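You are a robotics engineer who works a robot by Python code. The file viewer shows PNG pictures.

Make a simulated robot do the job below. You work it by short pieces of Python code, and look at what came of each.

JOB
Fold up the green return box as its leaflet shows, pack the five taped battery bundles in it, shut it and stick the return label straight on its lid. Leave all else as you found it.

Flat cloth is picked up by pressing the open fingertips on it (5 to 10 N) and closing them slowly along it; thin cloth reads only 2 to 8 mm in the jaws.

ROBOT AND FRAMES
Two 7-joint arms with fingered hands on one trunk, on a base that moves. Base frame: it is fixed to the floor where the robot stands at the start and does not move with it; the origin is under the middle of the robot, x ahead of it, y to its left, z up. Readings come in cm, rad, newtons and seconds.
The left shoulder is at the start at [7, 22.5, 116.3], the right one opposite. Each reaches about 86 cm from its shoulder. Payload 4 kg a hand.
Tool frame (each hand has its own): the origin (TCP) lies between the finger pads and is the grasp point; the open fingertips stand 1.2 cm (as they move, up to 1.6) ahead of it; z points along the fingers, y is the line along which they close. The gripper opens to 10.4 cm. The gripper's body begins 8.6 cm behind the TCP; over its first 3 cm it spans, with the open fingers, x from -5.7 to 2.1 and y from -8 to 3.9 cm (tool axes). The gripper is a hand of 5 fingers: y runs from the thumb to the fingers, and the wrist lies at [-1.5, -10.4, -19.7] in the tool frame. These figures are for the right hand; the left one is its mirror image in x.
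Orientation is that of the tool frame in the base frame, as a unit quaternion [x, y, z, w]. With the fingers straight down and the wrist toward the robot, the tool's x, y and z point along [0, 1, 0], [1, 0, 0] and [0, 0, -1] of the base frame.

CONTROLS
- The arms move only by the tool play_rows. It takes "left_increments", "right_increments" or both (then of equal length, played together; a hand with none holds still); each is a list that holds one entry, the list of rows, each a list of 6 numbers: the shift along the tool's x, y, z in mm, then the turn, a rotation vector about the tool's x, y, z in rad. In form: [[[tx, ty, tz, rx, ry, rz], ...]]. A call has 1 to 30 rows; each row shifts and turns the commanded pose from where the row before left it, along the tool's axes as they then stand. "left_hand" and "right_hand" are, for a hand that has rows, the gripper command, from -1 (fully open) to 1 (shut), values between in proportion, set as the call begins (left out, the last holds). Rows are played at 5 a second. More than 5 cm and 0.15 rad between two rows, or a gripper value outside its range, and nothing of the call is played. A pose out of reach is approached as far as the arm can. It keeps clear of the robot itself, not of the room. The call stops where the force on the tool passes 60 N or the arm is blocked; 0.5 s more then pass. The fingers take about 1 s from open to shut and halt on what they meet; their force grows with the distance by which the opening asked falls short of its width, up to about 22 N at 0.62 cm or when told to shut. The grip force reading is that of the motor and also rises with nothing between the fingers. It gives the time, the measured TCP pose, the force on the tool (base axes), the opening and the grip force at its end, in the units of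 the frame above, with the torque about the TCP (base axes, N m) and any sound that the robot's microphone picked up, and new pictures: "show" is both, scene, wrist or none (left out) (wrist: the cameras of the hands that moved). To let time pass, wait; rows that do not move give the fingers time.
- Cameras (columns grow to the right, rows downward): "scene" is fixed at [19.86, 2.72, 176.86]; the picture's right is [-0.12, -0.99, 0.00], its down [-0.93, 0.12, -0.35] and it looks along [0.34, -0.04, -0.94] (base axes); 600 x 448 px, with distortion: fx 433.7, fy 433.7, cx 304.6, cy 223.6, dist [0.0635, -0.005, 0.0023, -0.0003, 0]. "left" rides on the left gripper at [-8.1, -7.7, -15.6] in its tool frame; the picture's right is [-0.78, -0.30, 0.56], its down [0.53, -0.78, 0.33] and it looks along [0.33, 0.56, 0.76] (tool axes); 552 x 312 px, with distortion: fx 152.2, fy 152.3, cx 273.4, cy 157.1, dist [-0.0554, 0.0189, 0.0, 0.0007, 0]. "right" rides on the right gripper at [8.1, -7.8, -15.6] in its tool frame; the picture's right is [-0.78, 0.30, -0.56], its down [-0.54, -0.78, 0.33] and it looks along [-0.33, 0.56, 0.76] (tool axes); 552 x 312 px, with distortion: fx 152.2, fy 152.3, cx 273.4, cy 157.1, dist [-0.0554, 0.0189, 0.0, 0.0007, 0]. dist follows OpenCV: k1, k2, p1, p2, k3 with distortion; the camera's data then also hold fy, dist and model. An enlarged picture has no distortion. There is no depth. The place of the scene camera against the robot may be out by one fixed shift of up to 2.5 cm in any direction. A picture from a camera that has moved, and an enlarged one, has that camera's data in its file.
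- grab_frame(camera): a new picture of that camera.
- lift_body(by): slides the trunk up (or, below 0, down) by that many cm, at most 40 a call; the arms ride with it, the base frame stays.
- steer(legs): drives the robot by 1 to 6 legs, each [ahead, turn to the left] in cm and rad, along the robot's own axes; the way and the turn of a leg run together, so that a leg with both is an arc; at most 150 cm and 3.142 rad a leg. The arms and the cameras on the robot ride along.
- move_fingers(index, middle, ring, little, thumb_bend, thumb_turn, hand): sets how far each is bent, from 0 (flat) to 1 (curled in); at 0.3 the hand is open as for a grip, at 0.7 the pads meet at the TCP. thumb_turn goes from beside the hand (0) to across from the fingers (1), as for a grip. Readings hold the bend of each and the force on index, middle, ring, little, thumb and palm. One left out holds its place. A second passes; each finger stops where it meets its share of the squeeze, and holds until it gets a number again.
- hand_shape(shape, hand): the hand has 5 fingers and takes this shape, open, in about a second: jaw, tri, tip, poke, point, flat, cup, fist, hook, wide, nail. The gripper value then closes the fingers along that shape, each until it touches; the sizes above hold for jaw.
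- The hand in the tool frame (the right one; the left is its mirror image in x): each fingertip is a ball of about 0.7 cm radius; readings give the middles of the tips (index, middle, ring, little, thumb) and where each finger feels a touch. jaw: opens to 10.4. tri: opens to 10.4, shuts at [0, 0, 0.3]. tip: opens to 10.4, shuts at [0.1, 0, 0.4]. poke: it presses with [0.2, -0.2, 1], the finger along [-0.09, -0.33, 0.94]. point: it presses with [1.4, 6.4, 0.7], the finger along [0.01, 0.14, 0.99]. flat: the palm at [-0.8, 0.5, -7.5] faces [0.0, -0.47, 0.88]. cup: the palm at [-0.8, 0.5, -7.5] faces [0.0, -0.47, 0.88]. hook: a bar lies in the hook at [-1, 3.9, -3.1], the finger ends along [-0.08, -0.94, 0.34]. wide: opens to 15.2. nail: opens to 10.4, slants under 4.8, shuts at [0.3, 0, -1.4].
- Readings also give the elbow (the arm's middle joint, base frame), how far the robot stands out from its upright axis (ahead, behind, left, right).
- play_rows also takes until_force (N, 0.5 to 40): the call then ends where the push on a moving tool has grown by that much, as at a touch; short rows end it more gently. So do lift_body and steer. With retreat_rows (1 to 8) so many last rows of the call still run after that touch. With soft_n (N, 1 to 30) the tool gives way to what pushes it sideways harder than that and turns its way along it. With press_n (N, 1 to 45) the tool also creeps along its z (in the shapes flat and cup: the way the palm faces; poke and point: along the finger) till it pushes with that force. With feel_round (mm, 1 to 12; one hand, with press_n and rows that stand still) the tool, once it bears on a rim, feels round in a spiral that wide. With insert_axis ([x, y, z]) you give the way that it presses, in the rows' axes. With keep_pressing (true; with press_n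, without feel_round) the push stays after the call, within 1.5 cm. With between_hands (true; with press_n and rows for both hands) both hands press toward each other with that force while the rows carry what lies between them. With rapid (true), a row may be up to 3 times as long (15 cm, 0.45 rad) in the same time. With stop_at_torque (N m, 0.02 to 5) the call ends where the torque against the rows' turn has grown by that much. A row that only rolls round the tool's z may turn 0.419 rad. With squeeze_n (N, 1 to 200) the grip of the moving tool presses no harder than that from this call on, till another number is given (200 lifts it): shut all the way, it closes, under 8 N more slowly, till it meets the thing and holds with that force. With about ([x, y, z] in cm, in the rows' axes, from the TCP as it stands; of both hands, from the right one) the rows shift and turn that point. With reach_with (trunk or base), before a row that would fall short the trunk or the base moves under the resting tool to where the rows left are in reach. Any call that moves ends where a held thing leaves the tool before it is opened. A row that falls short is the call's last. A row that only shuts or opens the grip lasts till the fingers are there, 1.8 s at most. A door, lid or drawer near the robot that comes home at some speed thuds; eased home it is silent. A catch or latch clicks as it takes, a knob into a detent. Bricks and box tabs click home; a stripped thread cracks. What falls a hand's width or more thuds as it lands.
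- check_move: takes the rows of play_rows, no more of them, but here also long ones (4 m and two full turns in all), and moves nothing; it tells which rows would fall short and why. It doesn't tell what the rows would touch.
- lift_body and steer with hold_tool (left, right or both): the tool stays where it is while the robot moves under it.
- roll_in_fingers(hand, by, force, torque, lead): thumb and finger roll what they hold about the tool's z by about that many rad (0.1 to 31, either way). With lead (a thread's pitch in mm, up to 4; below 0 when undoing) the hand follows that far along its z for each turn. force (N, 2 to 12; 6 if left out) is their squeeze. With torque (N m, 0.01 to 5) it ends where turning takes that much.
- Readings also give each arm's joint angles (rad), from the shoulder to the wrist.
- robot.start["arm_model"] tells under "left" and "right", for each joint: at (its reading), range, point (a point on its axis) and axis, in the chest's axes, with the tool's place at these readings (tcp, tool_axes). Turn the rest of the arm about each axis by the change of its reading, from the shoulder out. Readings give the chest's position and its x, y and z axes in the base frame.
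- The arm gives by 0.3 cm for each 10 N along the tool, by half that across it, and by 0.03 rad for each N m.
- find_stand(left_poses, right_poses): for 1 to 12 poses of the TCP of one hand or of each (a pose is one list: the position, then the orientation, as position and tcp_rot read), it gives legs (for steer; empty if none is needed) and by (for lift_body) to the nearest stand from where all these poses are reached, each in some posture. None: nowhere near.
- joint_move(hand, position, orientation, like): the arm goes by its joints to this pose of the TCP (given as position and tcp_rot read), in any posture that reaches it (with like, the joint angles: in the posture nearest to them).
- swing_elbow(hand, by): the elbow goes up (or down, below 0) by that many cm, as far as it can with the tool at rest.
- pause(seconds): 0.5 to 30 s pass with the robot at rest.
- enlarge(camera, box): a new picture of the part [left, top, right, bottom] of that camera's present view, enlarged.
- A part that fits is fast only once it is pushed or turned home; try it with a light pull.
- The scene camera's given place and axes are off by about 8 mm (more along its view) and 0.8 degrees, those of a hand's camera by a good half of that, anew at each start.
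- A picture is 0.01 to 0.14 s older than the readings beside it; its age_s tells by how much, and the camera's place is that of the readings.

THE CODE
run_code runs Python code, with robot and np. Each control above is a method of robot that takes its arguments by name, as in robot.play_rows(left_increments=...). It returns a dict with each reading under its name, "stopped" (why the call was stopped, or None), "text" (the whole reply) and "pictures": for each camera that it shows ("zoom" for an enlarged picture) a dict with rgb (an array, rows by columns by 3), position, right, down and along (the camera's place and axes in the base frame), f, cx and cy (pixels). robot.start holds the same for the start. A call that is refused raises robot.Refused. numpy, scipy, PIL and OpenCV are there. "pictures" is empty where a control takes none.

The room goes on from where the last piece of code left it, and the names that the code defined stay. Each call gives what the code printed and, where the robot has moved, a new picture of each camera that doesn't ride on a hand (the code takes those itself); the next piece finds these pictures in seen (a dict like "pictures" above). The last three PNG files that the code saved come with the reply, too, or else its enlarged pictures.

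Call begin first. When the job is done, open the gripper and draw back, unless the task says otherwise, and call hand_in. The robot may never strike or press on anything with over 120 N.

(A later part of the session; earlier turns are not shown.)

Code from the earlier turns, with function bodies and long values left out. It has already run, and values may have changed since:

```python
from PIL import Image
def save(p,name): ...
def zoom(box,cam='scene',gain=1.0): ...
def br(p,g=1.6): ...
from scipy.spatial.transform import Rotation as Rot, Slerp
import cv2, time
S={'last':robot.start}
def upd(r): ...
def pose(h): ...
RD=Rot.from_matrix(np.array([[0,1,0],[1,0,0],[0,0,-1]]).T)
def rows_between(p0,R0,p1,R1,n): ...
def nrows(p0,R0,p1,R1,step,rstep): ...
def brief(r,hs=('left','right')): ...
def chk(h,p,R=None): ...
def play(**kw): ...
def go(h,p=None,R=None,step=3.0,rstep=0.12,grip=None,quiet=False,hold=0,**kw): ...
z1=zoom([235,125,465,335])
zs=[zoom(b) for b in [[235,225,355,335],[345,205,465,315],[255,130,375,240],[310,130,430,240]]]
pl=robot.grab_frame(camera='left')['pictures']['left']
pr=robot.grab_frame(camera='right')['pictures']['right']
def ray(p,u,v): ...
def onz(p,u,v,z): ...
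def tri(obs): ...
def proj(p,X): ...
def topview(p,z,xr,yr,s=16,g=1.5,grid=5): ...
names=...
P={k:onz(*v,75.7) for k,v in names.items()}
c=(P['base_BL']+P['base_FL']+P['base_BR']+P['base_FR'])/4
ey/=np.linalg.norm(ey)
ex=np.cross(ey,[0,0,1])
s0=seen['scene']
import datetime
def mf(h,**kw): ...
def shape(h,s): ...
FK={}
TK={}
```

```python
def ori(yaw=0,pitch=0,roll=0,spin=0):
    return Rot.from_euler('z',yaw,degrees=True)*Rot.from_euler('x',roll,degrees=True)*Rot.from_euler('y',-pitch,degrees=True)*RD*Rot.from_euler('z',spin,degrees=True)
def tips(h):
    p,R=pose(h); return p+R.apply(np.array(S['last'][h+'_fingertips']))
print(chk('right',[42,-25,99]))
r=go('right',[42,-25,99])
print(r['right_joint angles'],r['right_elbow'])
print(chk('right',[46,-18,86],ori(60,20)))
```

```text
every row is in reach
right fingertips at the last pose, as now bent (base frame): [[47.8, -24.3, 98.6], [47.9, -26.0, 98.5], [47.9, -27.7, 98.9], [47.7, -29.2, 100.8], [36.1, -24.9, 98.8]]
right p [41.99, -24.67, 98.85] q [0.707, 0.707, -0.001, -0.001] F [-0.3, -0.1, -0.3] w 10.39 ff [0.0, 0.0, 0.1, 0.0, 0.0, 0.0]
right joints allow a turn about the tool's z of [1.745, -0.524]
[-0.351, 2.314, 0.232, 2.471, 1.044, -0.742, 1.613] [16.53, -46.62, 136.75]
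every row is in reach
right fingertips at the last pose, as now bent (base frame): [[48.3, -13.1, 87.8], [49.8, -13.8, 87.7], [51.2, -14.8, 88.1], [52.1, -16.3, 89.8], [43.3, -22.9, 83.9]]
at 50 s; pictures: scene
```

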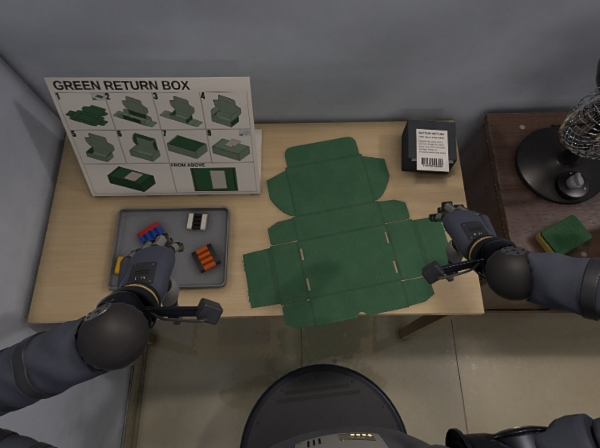

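```python
r=shape('right','poke')
r=go('right',[46,-16,82],ori(60,10))
print(r['right_joint angles'],r['right_elbow'],r['right_fingertips'])
def grab(c): return robot.grab_frame(camera=c)['pictures'][c]
def zat(X,w=100,cam='scene',ref=None):
    p=ref or grab(cam); u,v=proj(p,X)[0]; H,W=p['rgb'].shape[:2]; h=w*H/W
    l=min(max(u-w/2,0),W-w);t=min(max(v-h/2,0),H-h)
    return zoom([int(l),int(t),int(l+w),int(t+h)],cam)
def mark(p,pts,g=1.5,rad=None,col=(255,0,0)):
    im=br(p,g).copy()
    pts=np.atleast_2d(pts)
    for X,uv in zip(pts,proj(p,pts)):
        d=(X-p['position'])@p['along']
        if d<=0: continue
        rr=2 if rad is None else max(1,int(rad*p['f']/d))
        cv2.circle(im,(int(round(uv[0])),int(round(uv[1]))),rr,col,1)
    return im
z=zat(tips('right')[0],100)
zl=zat(tips('right')[0],140,'left')
zr=zat(tips('right')[0],140,'right')
Image.fromarray(mark(z,tips('right'),rad=0.7)).save('a.png')
Image.fromarray(np.vstack([mark(zl,tips('right'),rad=0.7),mark(zr,tips('right'),rad=0.7)])).save('b.png')
```

```text
right p [45.62, -16.97, 83.52] q [0.303, 0.949, 0.079, 0.02] F [-0.3, 0.4, 0.9] w 0.03 ff [0.0, 0.0, 0.0, 0.1, 0.0, 0.0]
right hand out of reach, approached as far as the arm can row 9 (row 9: joint 1 at its end (1 is at the shoulder); short by 1.7 cm and 0.087 rad)
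right joints allow a turn about the tool's z of [1.047, 0.0]
[-1.176, 2.244, 0.506, 2.07, -0.171, -0.099, 1.7] [27.33, -47.68, 123.12] [[0.35, -0.13, 0.36], [-0.82, -0.42, -4.73], [-2.49, -0.7, -5.43], [-3.73, -0.9, -6.23], [0.57, -0.29, -4.07]]
at 58 s; pictures: scene, a.png, b.png
```

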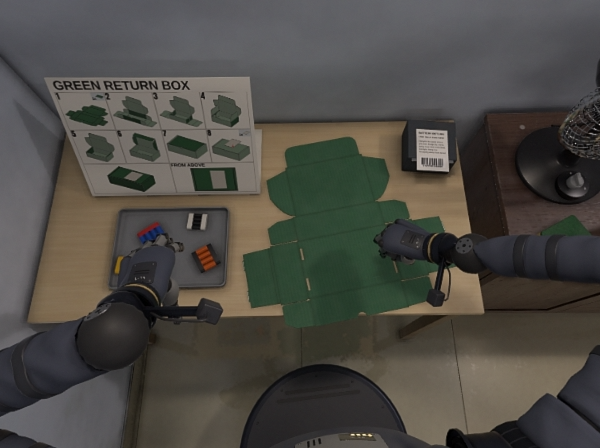

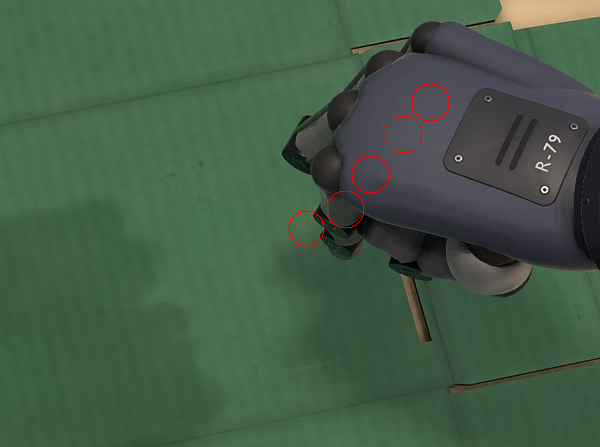

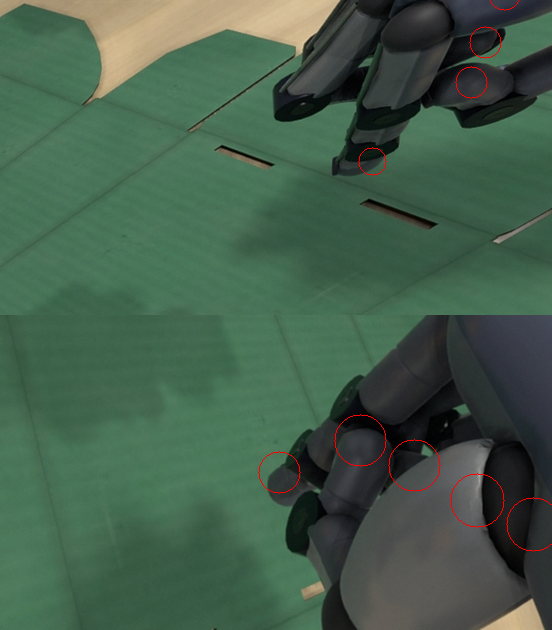

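```python
from scipy.optimize import least_squares
AM=robot.start['arm_model']
def chest():
    r=S['last']; return np.array(r['chest position']),np.array(r['chest axes']).T
def fk(h,q,ch=None):
    m=AM[h]; R=np.eye(3); t=np.zeros(3); pts=[]
    for i in range(7):
        a=np.array(m['axis'][i]);a=a/np.linalg.norm(a);pt=np.array(m['point'][i]);pts.append(R@pt+t)
        Ri=Rot.from_rotvec(a*(q[i]-m['at'][i])).as_matrix()
        t=R@(pt-Ri@pt)+t;R=R@Ri
    cp,cR=ch or chest()
    p=cR@(R@np.array(m['tcp'])+t)+cp; RR=cR@R@np.array(m['tool_axes']).T
    return p,Rot.from_matrix(RR),np.array([cR@x+cp for x in pts])
for h in ['left','right']:
    p,R,pts=fk(h,S['last'][h+'_joint angles']); print(p,pose(h)[0],(R.inv()*pose(h)[1]).magnitude(),pts[3],S['last'][h+'_elbow'])
def ik(h,p,R,q0,ch=None,w=0.02):
    rg=np.array(AM[h]['range']);q0=np.clip(q0,rg[:,0]+1e-3,rg[:,1]-1e-3)
    def f(q):
        pp,RR,_=fk(h,q,ch); return np.r_[pp-p,(RR.inv()*R).as_rotvec()*20,w*(q-q0)]
    s=least_squares(f,q0,bounds=(rg[:,0],rg[:,1]),max_nfev=60)
    return s.x,np.linalg.norm(s.fun[:6])
def margin(h,q):
    rg=np.array(AM[h]['range']); return np.minimum(q-rg[:,0],rg[:,1]-q)
def iks(h,p,R,n=25,ch=None):
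    rg=np.array(AM[h]['range']);out=[];rng=np.random.default_rng(0)
    for i in range(n):
        q,e=ik(h,np.array(p,float),R,rng.uniform(rg[:,0],rg[:,1]),ch)
        if e<0.1: out.append((margin(h,q).min(),q,fk(h,q,ch)[2][3]))
    out.sort(key=lambda x:-x[0]); return out
t0=time.time()
for m_,q,e in iks('right',[46,-16,82],ori(60,10)): print(round(m_,2),q,e)
print(time.time()-t0)
```

```text
[ 38.35  22.92 107.19] [ 38.4   22.91 107.16] 0.0036636806939512787 [ 20.28  52.74 116.73] [20.31, 52.56, 116.8]
[ 45.55 -16.97  83.55] [ 45.62 -16.97  83.52] 0.00184229124739887 [ 27.25 -47.68 123.09] [27.33, -47.68, 123.12]
0.52 [ 0.17  0.58 -0.23  2.    1.1  -1.26 -0.58] [ 13.5  -40.27  89.42]
0.52 [ 0.14  0.46 -0.13  2.    1.04 -1.38 -0.64] [ 13.09 -36.85  87.37]
0.52 [ 0.15  0.48 -0.14  2.    1.05 -1.36 -0.63] [ 13.14 -37.4   87.66]
0.52 [ 0.14  0.41 -0.09  2.    1.02 -1.42 -0.67] [ 13.02 -35.52  86.74]
0.49 [ 0.13  0.31 -0.02  2.   -2.18  1.52  2.41] [ 13.01 -32.37  85.54]
0.33 [ 0.28  0.81 -0.47  2.   -1.93  1.03  2.67] [ 15.03 -45.71  94.41]
0.16 [ 0.81  1.09 -1.22  2.   -1.79  0.61  2.85] [ 19.6  -50.92 105.41]
0.1 [ 1.81  0.93 -2.47  2.    1.15 -0.06  0.25] [ 27.31 -48.27 119.79]
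0.04 [ 1.84  0.9  -2.52  2.   -2.62  0.02 -2.24] [ 27.85 -47.71 120.65]
0.0 [-1.15  2.43  0.36  2.   -1.41 -0.22  2.97] [ 30.86 -43.55 125.12]
0.0 [ 1.52  1.07 -2.08  2.   -1.73  0.27  3.  ] [ 24.29 -50.53 114.59]
0.0 [ 1.79  0.95 -2.44  2.   -1.89  0.07 -3.  ] [ 27.05 -48.53 119.36]
0.0 [ 1.79  0.95 -2.44  2.   -1.89  0.07 -3.  ] [ 27.05 -48.53 119.36]
0.0 [ 1.79  0.95 -2.44  2.   -1.89  0.07 -3.  ] [ 27.05 -48.53 119.36]
0.0 [ 1.79  0.95 -2.44  2.   -1.89  0.07 -3.  ] [ 27.05 -48.53 119.36]
0.0 [ 1.79  0.95 -2.44  2.   -1.89  0.07 -3.  ] [ 27.05 -48.53 119.36]
4.95089864730835
at 58 s; pictures: none, as the robot has not moved
```

```python
r=go('right',[44,-20,95],ori(45,10))
q0=np.array(r['right_joint angles'])
sol=iks('right',[46,-16,95],ori(45,15),12)
for m_,q,e in sol: print(round(m_,2),q,e)
q1,e=ik('right',np.array([46,-16,95.]),ori(45,15),np.array([0.4,0.7,-0.3,2,1.1,-1.2,-0.5]));print(q1,e)
for s in np.linspace(0,1,9):
    p,R,pts=fk('right',q0+(q1-q0)*s); print(p,pts[3],pts[5])
```

```text
right p [43.96, -19.91, 94.75] q [0.381, 0.921, 0.077, 0.034] F [0.0, 0.1, 0.3] w 0.03 ff [0.1, 0.0, 0.0, 0.1, 0.1, 0.0]
right joints allow a turn about the tool's z of [2.269, -6.283]
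0.22 [ 1.92  1.21 -2.16  2.29 -2.15  0.45 -2.51] [ 19.94 -52.76 119.98]
0.22 [ 1.86  1.22 -2.09  2.29 -2.13  0.48 -2.55] [ 19.78 -52.91 119.19]
0.22 [ 0.28  0.34  0.03  2.29  0.9  -1.66 -0.25] [ 17.74 -33.44  87.09]
0.18 [-0.68  2.38  0.23  2.29 -0.51 -0.25  2.41] [ 23.81 -44.9  134.09]
0.16 [ 0.87  1.21 -0.97  2.29 -2.03  0.79 -2.84] [ 17.99 -52.75 108.69]
0.13 [ 0.29  0.31  0.04  2.29 -2.25  1.68  2.88] [ 17.86 -32.62  86.84]
0.0 [ 0.47  1.   -0.47  2.29 -2.04  1.05 -3.  ] [ 17.13 -49.7  100.52]
0.0 [ 0.29  0.51 -0.07  2.29 -2.17  1.51  3.  ] [ 17.22 -38.51  89.32]
[ 0.32  0.69 -0.18  2.29  1.03 -1.35 -0.03] 1.896390011246818e-05
[ 44.07 -19.92  94.75] [ 20.38 -47.24 133.88] [ 35.47 -30.53 112.46]
[ 48.17 -24.2   97.68] [ 16.05 -51.11 130.36] [ 34.69 -33.23 113.09]
[ 50.35 -28.64  99.3 ] [ 12.45 -53.82 125.55] [ 33.9  -35.17 113.  ]
[ 50.99 -32.03  99.26] [  9.94 -55.27 119.77] [ 33.34 -36.22 112.37]
[ 50.68 -33.37  97.84] [  8.75 -55.39 113.47] [ 33.19 -36.31 111.48]
[ 49.95 -32.11  95.83] [  8.97 -54.18 107.14] [ 33.52 -35.45 110.64]
[ 49.01 -28.34  94.21] [ 10.57 -51.68 101.27] [ 34.26 -33.67 110.17]
[ 47.79 -22.66  93.81] [ 13.32 -48.01  96.33] [ 35.28 -31.07 110.34]
[ 46. -16.  95.] [ 16.92 -43.3   92.67] [ 36.32 -27.8  111.35]
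at 62 s; pictures: scene
```

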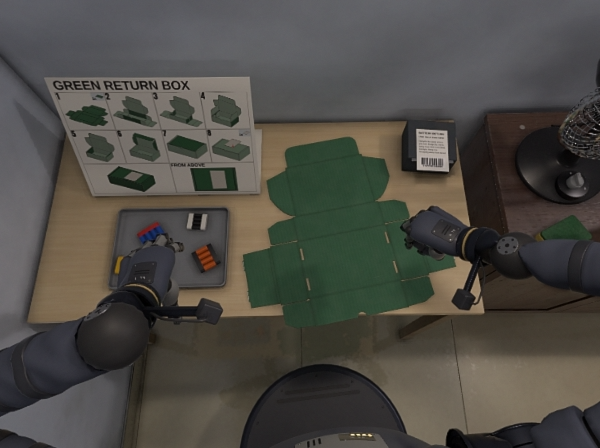

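```python
def jm(h,p,R,like=None):
    kw={} if like is None else {'like':[float(v) for v in like]}
    r=upd(robot.joint_move(hand=h,position=[float(v) for v in p],orientation=[float(v) for v in R.as_quat()],**kw)); brief(r,(h,)); print(r[h+'_joint angles'],r[h+'_elbow'],r['chest position']); return r
r=jm('right',[46,-16,95],ori(45,15),[0.4,0.85,-0.35,2.29,1.1,-1.2,0.03])
```

```text
right p [46.01, -15.9, 94.91] q [0.377, 0.917, 0.123, 0.05] F [0.0, 0.2, 0.6] w 0.03 ff [0.1, 0.0, 0.0, 0.1, 0.0, 0.1]
[0.417, 0.918, -0.372, 2.288, 1.096, -1.129, 0.091] [16.96, -48.48, 98.29] [-0.0, -0.02, 116.05]
at 70 s; pictures: scene
```

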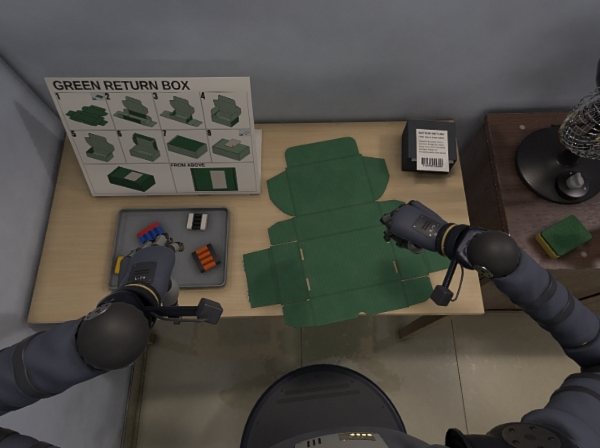

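```python
CAL=[]
def rec():
    d={'r':S['last'],'scene':grab('scene'),'left':grab('left'),'right':grab('right')}; CAL.append(d); return d
rec()
r=go('right',[46,-13,80],ori(60,15)); rec()
r=go('right',[46,-13,74.5],step=0.15,until_force=2.5); print(tips('right')[0],r['right_fingertips'][0]); rec()
z=zat(tips('right')[0],100); zl=zat(tips('right')[0],100,'left')
Image.fromarray(mark(z,tips('right')[:1],rad=0.7)).save('a.png')
Image.fromarray(mark(zl,tips('right')[:1],rad=0.7)).save('b.png')
print(r['text'])
r=go('right',[46,-13,80]); r=go('right',[35,-35,80],ori(30,15));rec()
r=go('right',[35,-35,74.5],step=0.15,until_force=2.5); print(tips('right')[0],r['right_fingertips'][0]); rec()
r=go('right',[35,-35,82])
```

```text
right p [45.81, -13.14, 80.16] q [0.26, 0.957, 0.122, 0.033] F [0.1, 0.1, 1.1] w 0.03 ff [0.1, 0.0, 0.0, 0.0, 0.1, 0.0]
right joints allow a turn about the tool's z of [2.094, -3.142]
right p [46.07, -12.97, 77.13] q [0.261, 0.957, 0.123, 0.034] F [-0.7, 0.0, 1.2] w 0.03 ff [1.2, 0.0, 0.0, 0.1, 0.0, 0.1]
STOP stopped in row 21 (right hand): the force on the tool changed by as much as was asked; the commanded pose now lies on the row's line, as far along as the tool got
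right_touch [[0.41, 0.35, 1.11], None, None, None, None]
right joints allow a turn about the tool's z of [1.92, -3.142]
stopped in row 21 (right hand) the force on the tool changed by as much as was asked; the commanded pose now lies on the row's line, as far along as the tool got
[ 46.02 -12.72  76.87] [0.17, 0.12, 0.3]
t: 79.9
left_position: [38.51, 23.02, 107.26]
left_tcp_rot: [0.707, 0.707, 0.0, 0.001]
left_contact_force: [0.6, 0.0, -0.7]
left_moment: [0.0, -0.04, -0.01]
left_grip_width: 9.66
left_grasp_force: 0.1
left_shape: jaw
left_bend: [0.31, 0.3, 0.3, 0.31, 0.29, 0.97]
left_finger forces: [0.0, 0.1, 0.0, 0.0, 0.1, 0.0]
left_fingertips: [[-0.63, 5.87, 0.17], [1.13, 5.9, 0.37], [2.7, 5.98, 0.08], [4.28, 5.63, -1.89], [0.02, -5.93, 0.21]]
left_joint angles: [1.517, 1.203, -0.995, 2.51, 1.361, -1.709, 1.223]
left_elbow: [20.4, 52.78, 116.52]
right_position: [46.07, -12.97, 77.13]
right_tcp_rot: [0.261, 0.957, 0.123, 0.034]
right_contact_force: [-0.7, 0.0, 1.2]
right_moment: [0.05, 0.05, -0.05]
right_grip_width: 0.03
right_grasp_force: 0.1
right_shape: poke
right_bend: [0.71, 0.93, 0.95, 0.96, 1.0, 1.0]
right_finger forces: [1.2, 0.0, 0.0, 0.1, 0.0, 0.1]
right_fingertips: [[0.17, 0.12, 0.3], [-0.87, -0.37, -4.67], [-2.49, -0.7, -5.43], [-3.73, -0.9, -6.23], [0.57, -0.29, -4.07]]
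right_touch: [[0.41, 0.35, 1.11], -, -, -, -]
right_joint angles: [0.255, 0.787, -0.609, 1.925, 1.182, -0.805, -0.513]
right_elbow: [14.46, -45.38, 92.96]
right joints allow a turn about the tool's z of: [1.92, -3.142]
trunk travel left (down, up): [-65.6, 28.4]
robot x, y, heading: [0.16, 0.06, 0.0]
stands out: [51.5, 27.0, 59.5, 53.2]
chest position: [-0.01, -0.02, 116.04]
chest axes: [[1.0, 0.0, 0.0], [0.0, 1.0, 0.0], [0.0, 0.0, 1.0]]
stopped in row 21 (right hand): the force on the tool changed by as much as was asked; the commanded pose now lies on the row's line, as far along as the tool got
right p [45.91, -13.0, 80.18] q [0.261, 0.957, 0.122, 0.034] F [-0.5, 0.0, 0.5] w 0.03 ff [0.0, 0.0, 0.1, 0.0, 0.0, 0.1]
right joints allow a turn about the tool's z of [2.094, -3.142]
right p [35.14, -35.11, 79.96] q [0.494, 0.86, 0.113, 0.065] F [0.0, 0.4, -0.2] w 0.03 ff [0.0, 0.0, 0.0, 0.0, 0.1, 0.0]
right joints allow a turn about the tool's z of [2.094, -3.316]
right p [35.14, -35.1, 76.99] q [0.494, 0.86, 0.113, 0.065] F [-1.1, -0.1, 2.4] w 0.03 ff [2.1, 0.0, 0.0, 0.0, 0.0, 0.0]
STOP stopped in row 22 (right hand): the force on the tool changed by as much as was asked; the commanded pose now lies on the row's line, as far along as the tool got
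right_touch [[0.48, 0.23, 1.05], None, None, None, None]
right joints allow a turn about the tool's z of [1.571, -3.316]
stopped in row 22 (right hand) the force on the tool changed by as much as was asked; the commanded pose now lies on the row's line, as far along as the tool got
[ 35.11 -34.91  76.74] [0.18, 0.0, 0.26]
right p [35.02, -35.01, 82.0] q [0.494, 0.86, 0.113, 0.065] F [0.2, 0.1, 0.1] w 0.03 ff [0.0, 0.0, 0.0, 0.0, 0.0, 0.0]
right joints allow a turn about the tool's z of [2.269, -3.316]
at 93 s; pictures: scene, a.png, b.png
```

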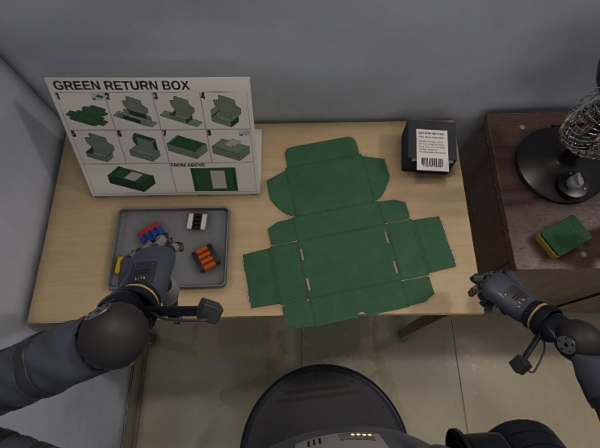

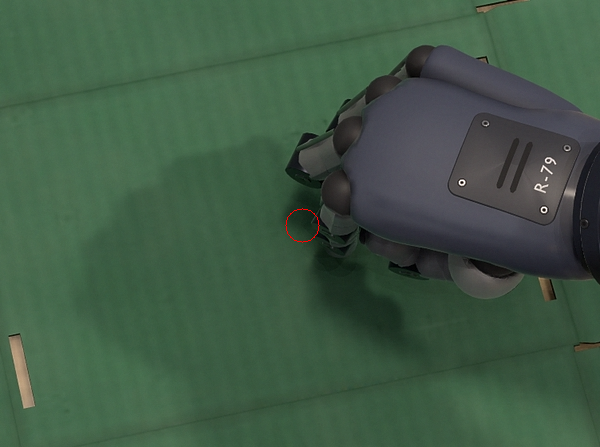

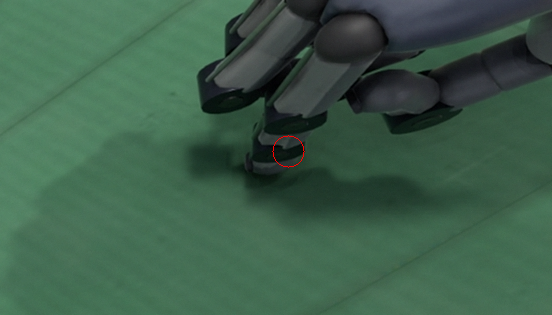

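```python
def brief(r,hs=('left','right')):
    for h in hs:
        print(h[0],'p',r[h+'_position'],'F',r[h+'_contact_force'],'w',r[h+'_grip_width'],'ff',r[h+'_finger forces'],'mg %.2f'%margin(h,np.array(r[h+'_joint angles'])).min())
    if r['stopped']: print('STOP',r['stopped'][:110])
    for k in r:
        if k not in robot.start and not k.startswith('stopped in') and 'joints allow' not in k: print(' ',k,r[k])
r=go('right',[40,-33,92],ori(20,0)); rec()
r=go('left',[44,16,92],ori(-20,10)); print(r['left_joint angles'],r['left_elbow']); rec()
r=go('left',[48,8,88],ori(-70,20)); print(r['left_joint angles'],r['left_elbow']); rec()
r=go('left',[48,10,84],ori(10,10)); print(r['left_joint angles'],r['left_elbow']); rec()
Image.fromarray(np.vstack([np.hstack([br(c['left'],1.2),br(c['right'],1.2)]) for c in CAL[-4:]])).save('a.png')
```

```text
r p [40.02, -32.97, 91.96] F [-0.3, -0.1, 0.2] w 0.03 ff [0.0, 0.0, 0.1, 0.1, 0.0, 0.0] mg 0.17
l p [39.03, 22.64, 106.55] F [-0.2, 0.7, -0.6] w 9.66 ff [0.0, 0.0, 0.0, 0.1, 0.0, 0.1] mg 0.00
  left hand out of reach, approached as far as the arm can row 1 (row 1: joint 4 at its end (1 is at the shoulder); short by 2.0 cm and 0.052 rad)
[1.492, 1.197, -1.009, 2.512, 1.321, -1.681, 1.213] [20.56, 52.56, 116.33]
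l p [47.98, 7.96, 87.87] F [0.1, -0.6, 0.2] w 9.66 ff [0.1, 0.0, 0.0, 0.0, 0.1, 0.0] mg 0.56
[1.03, 0.962, -1.33, 1.955, 1.641, -0.552, -0.508] [24.95, 48.23, 106.01]
l p [47.83, 9.88, 84.1] F [0.1, -0.1, 0.0] w 9.66 ff [0.0, 0.0, 0.0, 0.0, 0.0, 0.0] mg 0.27
[0.665, 0.538, -1.127, 2.171, 0.033, -1.742, 1.312] [25.65, 37.88, 93.92]
at 106 s; pictures: scene, a.png
```

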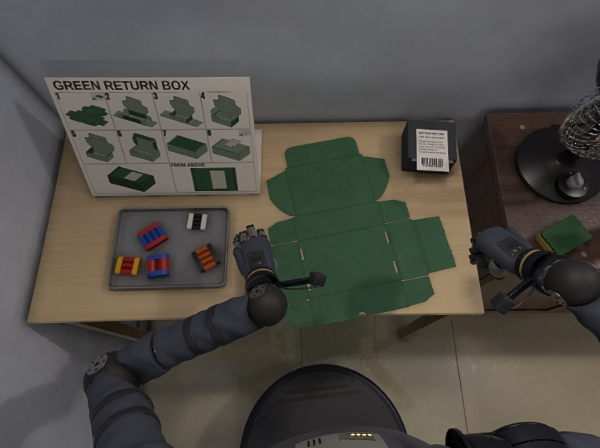

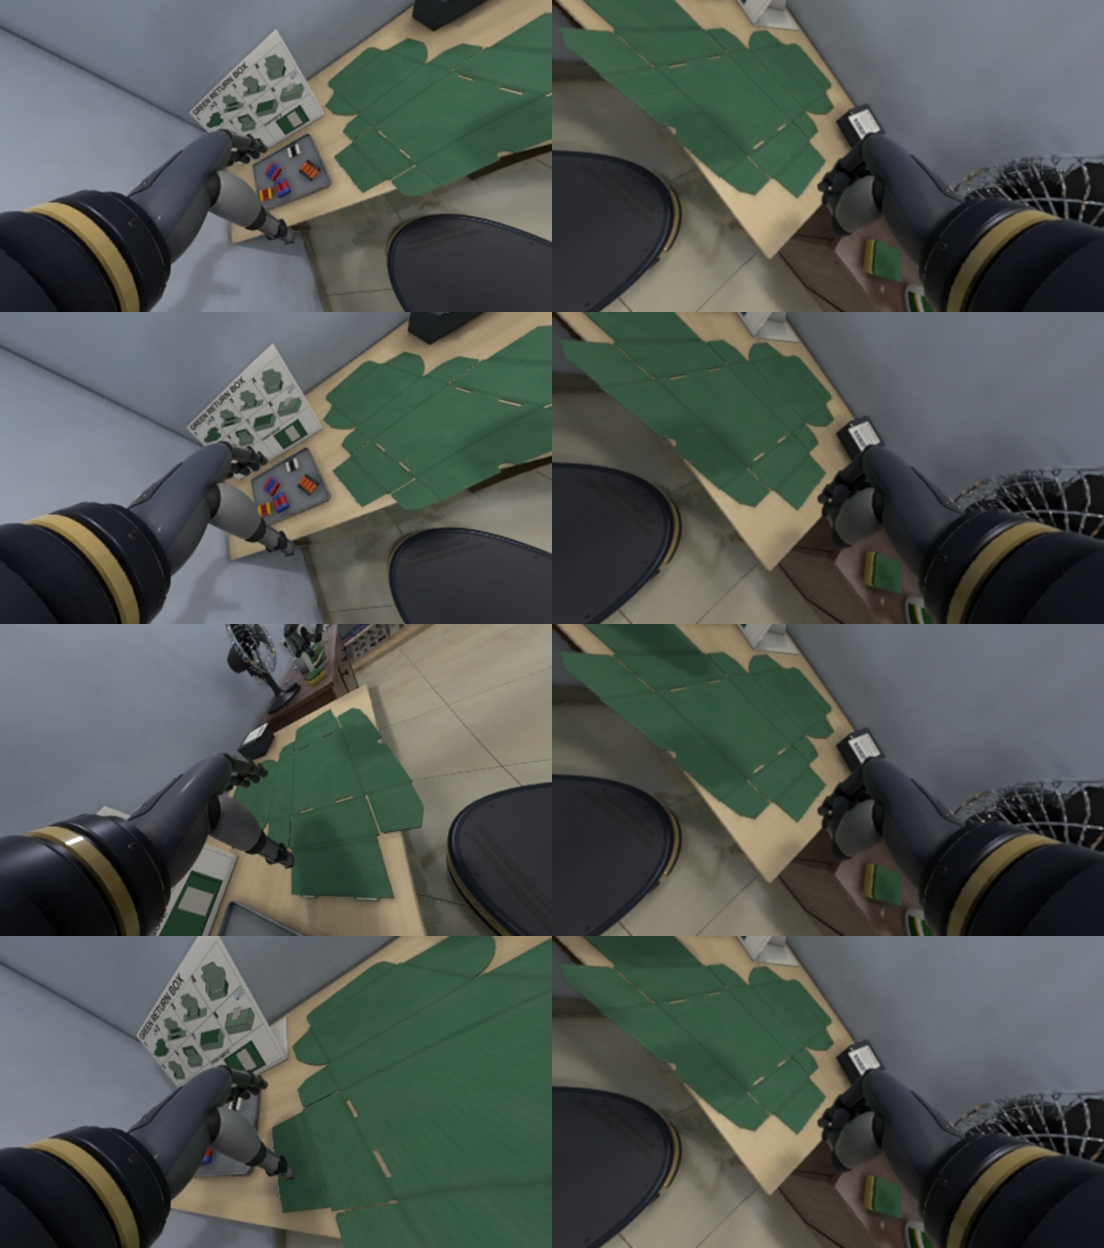

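```python
from scipy import ndimage as ndi
COR={'scene':np.zeros(6),'left':np.zeros(6),'right':np.zeros(6)}
def cor(p,cam,c=None):
    c=COR[cam] if c is None else c
    M=np.stack([p['right'],p['down'],p['along']],1); M=Rot.from_matrix(M).as_matrix()
    q=dict(p); q['position']=np.array(p['position'])+M@c[:3]; M2=M@Rot.from_rotvec(c[3:]).as_matrix()
    q['right'],q['down'],q['along']=M2[:,0],M2[:,1],M2[:,2]; return q
def gmask(p,up=3):
    im=cv2.resize(np.asarray(p['rgb']).astype(np.float32),None,fx=up,fy=up,interpolation=cv2.INTER_CUBIC)
    r,g,b=im[...,0],im[...,1],im[...,2]
    return ((g-r)/(g+r+10)>0.07)&((g-b)/(g+b+10)>0.04)
def sdf(m,up=3):
    return (ndi.distance_transform_edt(~m)-ndi.distance_transform_edt(m))/up
m=gmask(z1,3); lab,n=ndi.label(m); m=lab==np.argmax(np.bincount(lab.ravel())[1:])+1
cs,_=cv2.findContours(m.astype(np.uint8),cv2.RETR_EXTERNAL,cv2.CHAIN_APPROX_NONE)
C=max(cs,key=len)[::14,0,:].astype(float); C=(C+0.5)/3-0.5
print(len(C))
views=[('right',CAL[i]['right']) for i in [0,1,3,5]]+[('left',CAL[i]['left']) for i in [0,7,8]]+[('right',pr)]
SD=[sdf(gmask(v)) for _,v in views]
def back(p,C,z):
    d=((C[:,:1]-p['cx'])/p['f'])*p['right']+((C[:,1:]-p['cy'])/p['f'])*p['down']+p['along']
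    return p['position']+d*((z-p['position'][2])/d[:,2:])
def resid(x,masks=None):
    X=back(cor(z1,'scene',x[:6]),C,76.05);out=[];ms=[]
    for i,((cam,v),sd) in enumerate(zip(views,SD)):
        pc=cor(v,cam,x[6:12] if cam=='left' else x[12:18]);uv=proj(pc,X)
        val=ndi.map_coordinates(sd,[(uv[:,1]+.5)*3-.5,(uv[:,0]+.5)*3-.5],order=1,mode='nearest')
        ok=(uv[:,0]>8)&(uv[:,0]<544)&(uv[:,1]>8)&(uv[:,1]<304)&(((X-pc['position'])@pc['along'])>3)&(np.abs(val)<thr)
        ms.append(ok); out.append(val[ok if masks is None else masks[i]])
    pri=np.r_[x[:3]/1.0,x[3:6]/0.014,x[6:9]/0.5,x[9:12]/0.008,x[12:15]/0.5,x[15:]/0.008]*1.0
    return (np.r_[np.concatenate(out),pri],ms)
x=np.zeros(18); x[0]=-1.3
for thr in [12,6,3,2]:
    _,ms=resid(x); s=least_squares(lambda x:resid(x,ms)[0],x,loss='soft_l1',f_scale=0.7,x_scale=np.tile([1,1,1,.01,.01,.01],3),diff_step=None); x=s.x
    print(thr,[m.sum() for m in ms],np.std(s.fun[:-18]),np.mean(s.fun[:-18]))
print(np.round(x.reshape(3,6)*[1,1,1,57.3,57.3,57.3],2))
COR={'scene':x[:6],'left':x[6:12],'right':x[12:]}
Image.fromarray(mark(cor(z,'scene'),CAL[2]['r']['right_position']+Rot.from_quat(CAL[2]['r']['right_tcp_rot']).apply(CAL[2]['r']['right_fingertips']),rad=0.7)).save('a.png')
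Image.fromarray(mark(cor(zl,'left'),CAL[2]['r']['right_position']+Rot.from_quat(CAL[2]['r']['right_tcp_rot']).apply(CAL[2]['r']['right_fingertips']),rad=0.7)).save('b.png')
Image.fromarray(topview(cor(z1,'scene'),76.1,(28,86),(-42,20),s=18)).save('c.png')
```

```text
379
12 [np.int64(300), np.int64(241), np.int64(283), np.int64(338), np.int64(293), np.int64(340), np.int64(200), np.int64(204)] 1.9023334629022088 0.034821796416876265
6 [np.int64(287), np.int64(221), np.int64(284), np.int64(336), np.int64(288), np.int64(327), np.int64(203), np.int64(200)] 1.0741899333463125 0.05845855663744979
3 [np.int64(275), np.int64(208), np.int64(273), np.int64(329), np.int64(283), np.int64(312), np.int64(199), np.int64(198)] 0.7376147942970345 0.06552391242232983
2 [np.int64(261), np.int64(202), np.int64(256), np.int64(320), np.int64(279), np.int64(306), np.int64(196), np.int64(196)] 0.603777066315843 0.07966856646080714
[[-0.27 -2.13 -0.56 -0.81 -0.65 -0.43]
 [ 0.55 -0.23  0.08 -0.33  0.16  0.  ]
 [ 0.03 -0.09 -0.13  0.02  0.26  0.04]]
at 106 s; pictures: a.png, b.png, c.png
```

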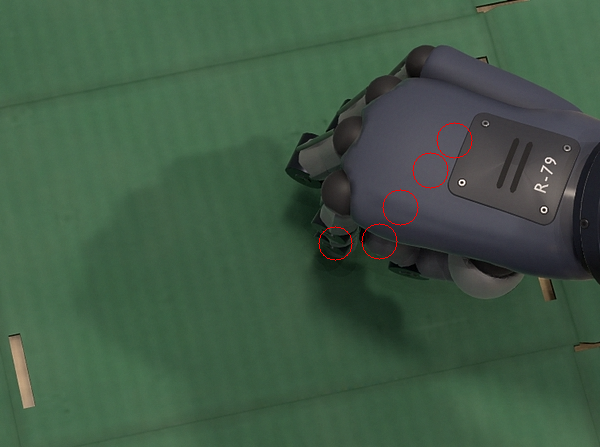

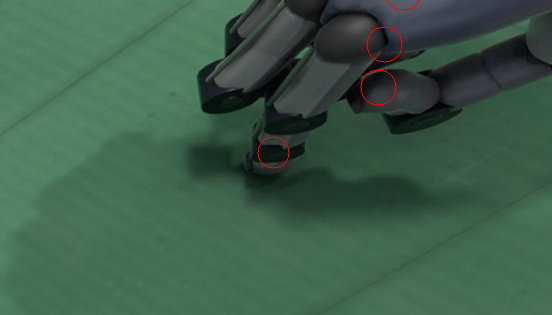

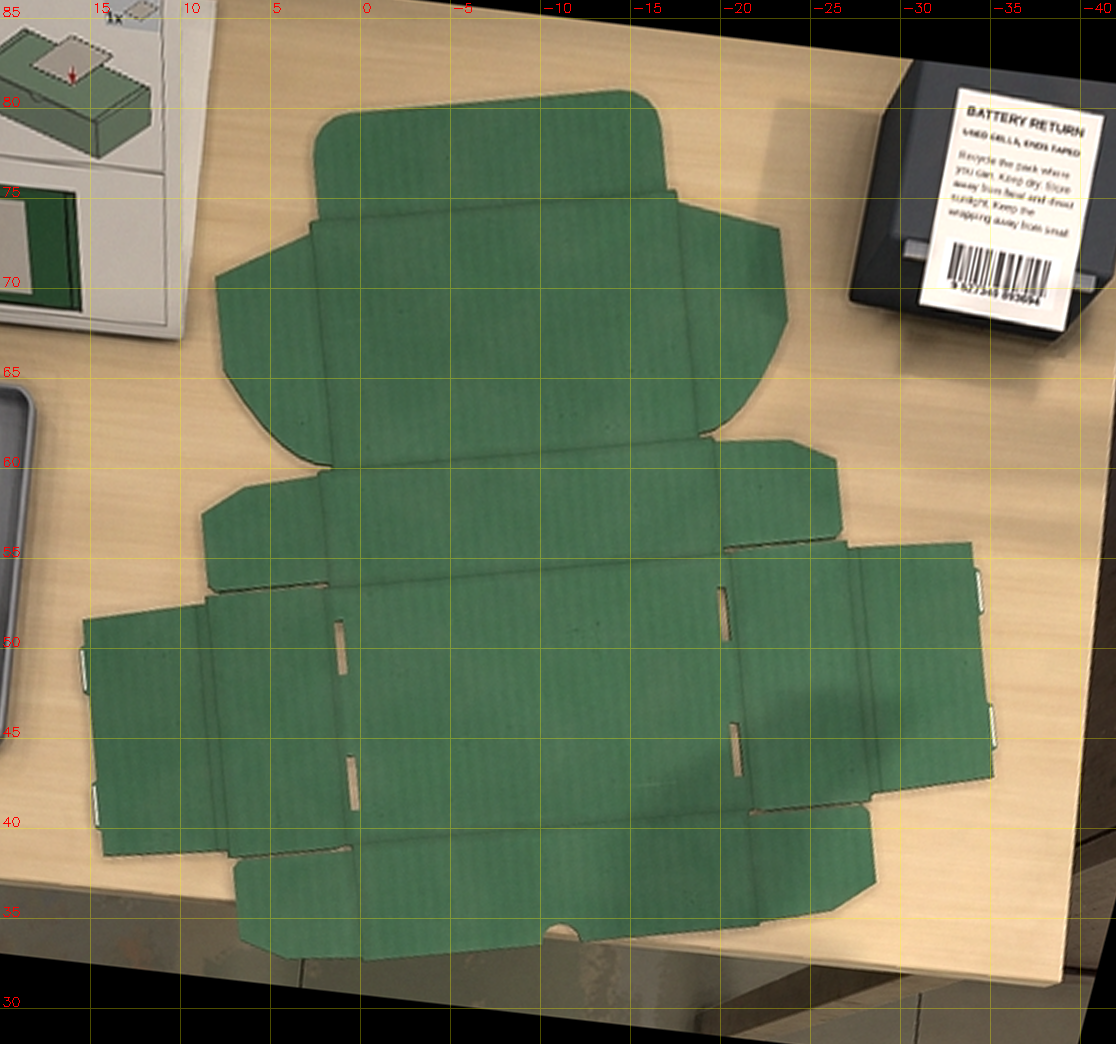

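```python
def grab(c): return cor(robot.grab_frame(camera=c)['pictures'][c],c)
def zoom(box,cam='scene'): return cor(robot.enlarge(camera=cam,box=box)['pictures']['zoom'],cam)
ZT=76.0; ZB=76.17
P={k:onz(cor(v[0],'scene'),v[1],v[2],ZB) for k,v in names.items()}
c=(P['base_BL']+P['base_FL']+P['base_BR']+P['base_FR'])/4
ey=P['base_BL']+P['base_FL']-P['base_BR']-P['base_FR'];ey/=np.linalg.norm(ey);ex=np.cross(ey,[0,0,1])
BOX={'c':c.copy(),'yaw':np.degrees(np.arctan2(ex[1],ex[0]))};print(BOX)
for k,v in P.items(): print(k,np.array([(v-c)@ex,(v-c)@ey]),end='; ')
def B(u,v=None,w=None):
    X=np.array(u if v is None else [u,v,w],float)
    return BOX['c']+Rot.from_euler('z',BOX['yaw'],degrees=True).apply(X)
def toB(X): return Rot.from_euler('z',BOX['yaw'],degrees=True).inv().apply(np.array(X,float)-BOX['c'])
# panels: name -> parent, hinge point, outward dir, polygon (flat coordinates)
PAN={'base':(None,None,None,[(-7.25,-11.05),(7.25,-11.05),(7.25,11.05),(-7.25,11.05)]),
'front':('base',(-7.25,0),(-1,0),[(-7.25,-10.95),(-13.5,-10.95),(-13.5,10.95),(-7.25,10.95)]),
'back':('base',(7.25,0),(1,0),[(7.25,-10.9),(13.55,-10.9),(13.55,10.9),(7.25,10.9)]),
'lid':('back',(13.55,0),(1,0),[(13.55,-10.05),(27.8,-10.05),(27.8,10.05),(13.55,10.05)]),
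'tuck':('lid',(27.8,0),(1,0),[(27.8,-9.6),(31.8,-9.6),(33,-9),(33.6,-7.7),(33.6,7.7),(33,9),(31.8,9.6),(27.8,9.6)])}
for s_,sg in (('L',1),('R',-1)):
    m_=lambda L:[(a,b*sg) for a,b in L]
    PAN['ef'+s_]=('front',(0,10.8*sg),(0,sg),m_([(-7.45,10.8),(-7.45,17.3),(-7.8,17.65),(-11.8,17.65),(-13.0,15.2),(-13.3,10.8)]))
    PAN['eb'+s_]=('back',(0,10.8*sg),(0,sg),m_([(7.45,10.8),(7.45,17.3),(7.8,17.65),(11.8,17.65),(13.0,15.2),(13.3,10.8)]))
    PAN['so'+s_]=('base',(0,11.05*sg),(0,sg),m_([(-7.2,11.05),(-7.2,17.8),(7.2,17.8),(7.2,11.05)]))
    PAN['sp'+s_]=('so'+s_,(0,17.7*sg),(0,sg),m_([(-6.9,17.7),(-6.9,18.45),(6.9,18.45),(6.9,17.7)]))
    PAN['si'+s_]=('sp'+s_,(0,18.45*sg),(0,sg),m_([(-6.9,18.45),(-6.55,24.7),(-5,24.7),(-5,25.05),(-2.5,25.05),(-2.5,24.7),(2.5,24.7),(2.5,25.05),(5,25.05),(5,24.7),(6.55,24.7),(6.9,18.45)]))
    PAN['d'+s_]=('lid',(0,10.05*sg),(0,sg),m_([(13.7,10.05),(13.9,11.3),(15,13),(17,14.5),(19.8,15.8),(25,15.8),(27.1,10.05)]))
ANG={k:0.0 for k in PAN}
def ptf(name,A=None):
    A=ANG if A is None else A
    par,hp,od,_=PAN[name]
    if par is None: return np.eye(3),np.zeros(3)
    R,t=ptf(par,A); ax=np.cross([od[0],od[1],0],[0,0,1]); Ri=Rot.from_rotvec(ax*np.radians(A[name])).as_matrix(); h=np.array([hp[0],hp[1],0.])
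    return R@Ri,R@(h-Ri@h)+t
def ppt(name,uvw,A=None):
    R,t=ptf(name,A); X=np.atleast_2d(np.array(uvw,float))
    if X.shape[1]==2: X=np.c_[X,np.zeros(len(X))]
    return X@R.T+t
def overlay(p,A=None,g=1.5,only=None,showtips=True):
    im=br(p,g).copy()
    for k in (only or PAN):
        V=B(ppt(k,PAN[k][3],A)); V=np.vstack([V,V[:1]])
        for a,b in zip(V[:-1],V[1:]):
            L=np.linspace(a,b,max(2,int(np.linalg.norm(a-b)*2.5))); L=L[(L-p['position'])@p['along']>1]
            if len(L)==0: continue
            for uv in proj(p,L):
                if abs(uv).max()<3000: cv2.circle(im,(int(round(uv[0])),int(round(uv[1]))),1,(255,60,255),-1)
    return im
Image.fromarray(overlay(cor(z1,'scene'))).resize((1200,894)).save('a.png')
r=shape('left','flat'); r=upd(robot.pause(seconds=1.5)); print(r['left_fingertips'],r['left_bend'])
p2,R2=np.array(CAL[2]['r']['right_position']),Rot.from_quat(CAL[2]['r']['right_tcp_rot'])
for nm,a,b in [('iMCP',(337,191),(350,38)),('mPIP',(303,160),(222,85)),('iPIP',(338,226),(296,112)),('thIP',(412,266),(422,112))]:
    X,e=tri([(cor(z,'scene'),*a),(cor(zl,'left'),*b)]); print(nm,R2.inv().apply(X-p2),e)
```

```text
{'c': array([47.17, -9.94, 76.17]), 'yaw': np.float64(5.307346610538591)}
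base_BL [ 7.26 11.1 ]; base_FL [-7.26 11.06]; base_BR [  7.35 -11.07]; base_FR [ -7.35 -11.09]; sideL_out_B [ 7.29 17.89]; sideL_out_F [-7.17 17.9 ]; sideL_in_B [ 6.9  18.45]; sideL_in_F [-6.82 18.71]; sideL_end_B [ 6.66 24.8 ]; sideL_end_F [-6.47 24.81]; slotLB0 [ 5.25 10.65]; slotLB1 [ 2.3  10.72]; slotLF0 [-2.27 10.65]; slotLF1 [-5.21 10.68]; front_L [-13.48  11.06]; front_R [-13.61 -11.  ]; earFL [-7.73 17.71]; earFL2 [-11.78  17.8 ]; earFL3 [-12.99  15.28]; sideR_out_B [  7.11 -17.85]; sideR_out_F [ -7.42 -17.74]; sideR_end_B [  6.37 -24.76]; sideR_end_F [ -6.79 -24.68]; back_L [13.6  10.38]; back_R [ 13.48 -11.01]; lid_L [27.48  9.74]; lid_R [27.39 -9.69]; tuck_L [33.36  7.66]; tuck_R [33.12 -8.09]; dustL1 [24.99 15.67]; dustL2 [19.72 15.72]; dustR1 [ 24.74 -15.84]; dustR2 [ 19.65 -15.76]; earBL [ 8.02 17.7 ]; earBL2 [11.85 17.68]; [[-1.09, 9.74, -2.42], [1.09, 10.61, -1.98], [3.27, 9.71, -2.37], [5.35, 7.18, -3.22], [-4.2, 5.6, -4.76]] [0.0, 0.0, 0.0, 0.04, 0.32, 0.0]
iMCP [ 0.81  2.75 -7.52] [0.24, 0.24]
mPIP [-1.22  3.29 -2.84] [0.18, 0.18]
iPIP [ 0.33  1.05 -2.59] [0.01, 0.01]
thIP [ 0.44 -2.51 -2.26] [0.15, 0.15]
at 111 s; pictures: scene, a.png
```

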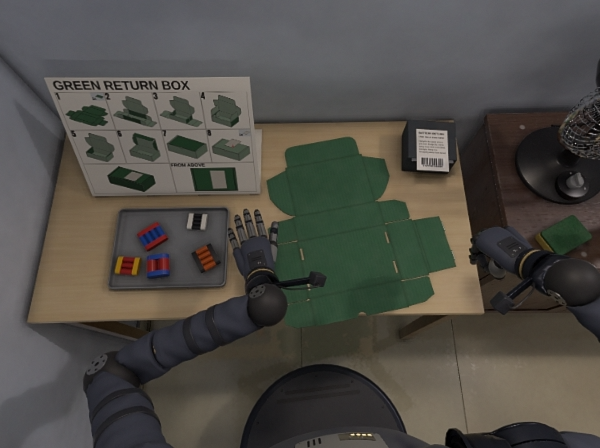

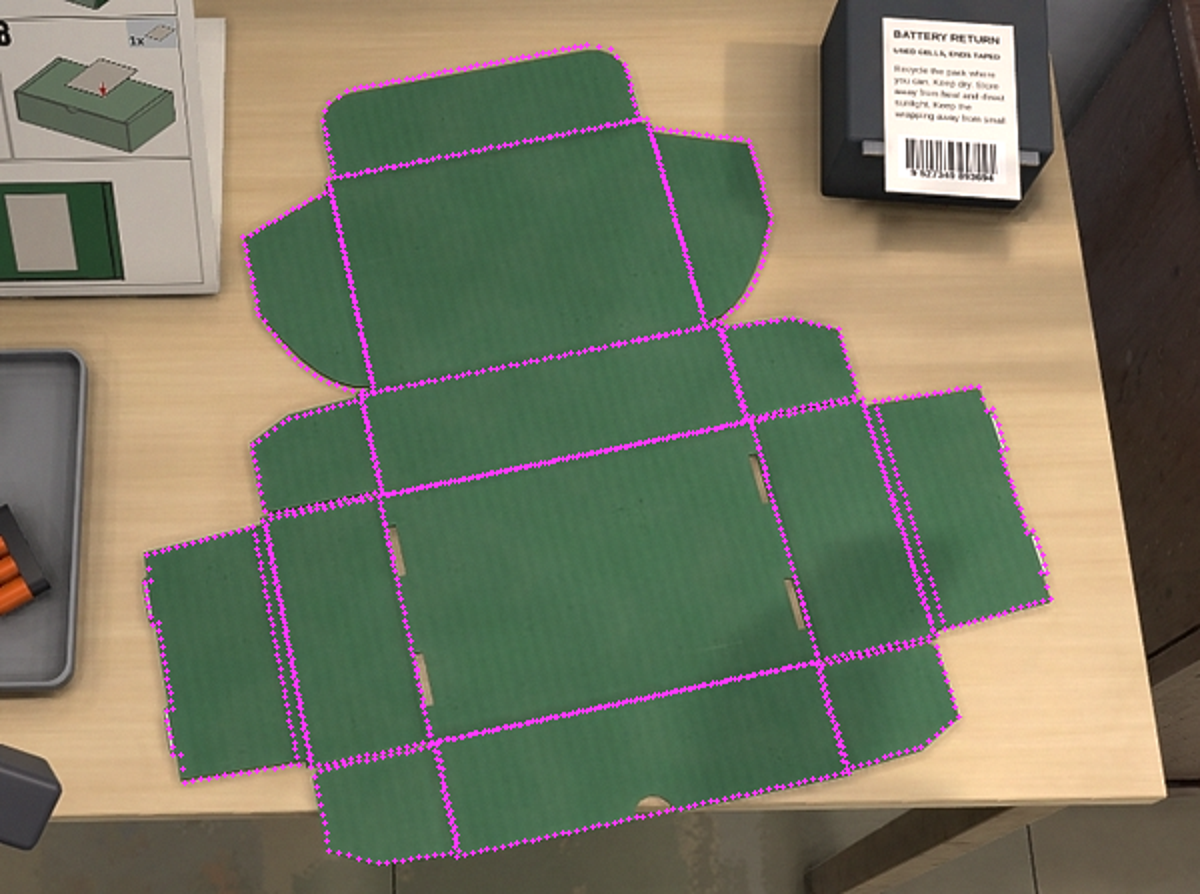

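```python
def tcp(X,R,pt): return np.array(X,float)-R.apply(pt)
MID_L=np.array([1.09,10.6,-2.0])
def chk(h,p,R=None,full=False):
    p0,R0=pose(h); R=R0 if R is None else R
    rows=rows_between(p0,R0,np.array(p,float),R,6)
    r=robot.check_move(**{h+'_increments':[rows]}); return '|'.join(l for l in r['text'].split('\n') if full or 'fingertips' not in l)
for yaw in [0,-20,-35,-50]:
    for pit in [-10,5]:
        R=ori(yaw,pit); p=tcp(B(-15,9.5,-2),R,MID_L); print(yaw,pit,p,chk('left',p,R)[:330])
```

```text
0 -10 [20.57 -2.96 74.04] left hand would fall short: row 5, 6 (row 5: the arm would meet the robot's body; short by 1.5 cm and 0.017 rad; the last pose is in reach with the trunk moved by 5.0 cm; with reach_with the robot looks for a place from which the rows are in reach)
0 5 [20.97 -2.96 71.25] every row is in reach
-20 -10 [20.85  0.8  74.04] left hand would fall short: row 6 (row 6: the arm would meet the robot's body; short by 4.9 cm and 0.105 rad; the last pose is in reach with the trunk moved by 5.0 cm; with reach_with the robot looks for a place from which the rows are in reach)
-20 5 [21.22  0.66 71.25] every row is in reach
-35 -10 [21.89  3.43 74.04] every row is in reach
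-35 5 [22.22  3.2  71.25] every row is in reach
-50 -10 [23.59  5.7  74.04] every row is in reach
-50 5 [23.84  5.39 71.25] every row is in reach
at 111 s; pictures: scene
```

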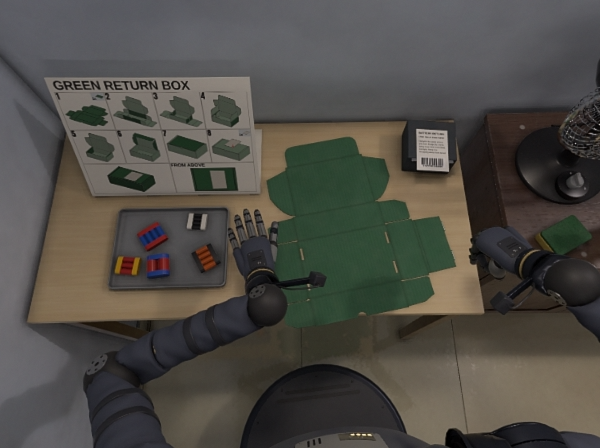

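```python
r=upd(robot.steer(legs=[[-10,0]])); brief(r); print(r['robot x, y, heading'],r['chest position'])
zz=zat(B(6,0,0),230); print(zz['position'])
Image.fromarray(overlay(zz)).resize((1200,894)).save('a.png')
```

```text
l p [37.73, 10.02, 83.94] F [-0.5, 0.4, 0.3] w 0.01 ff [0.1, 0.1, 0.1, 0.1, 0.0, 0.1] mg 0.27
r p [30.01, -33.01, 92.0] F [-0.2, 1.1, -0.6] w 0.03 ff [0.0, 0.0, 0.0, 0.0, 0.0, 0.0] mg 0.17
[-9.86, -0.14, -0.001] [-10.05, -0.03, 116.1]
[ 21.68   2.77 178.12]
at 112 s; pictures: scene, a.png
```

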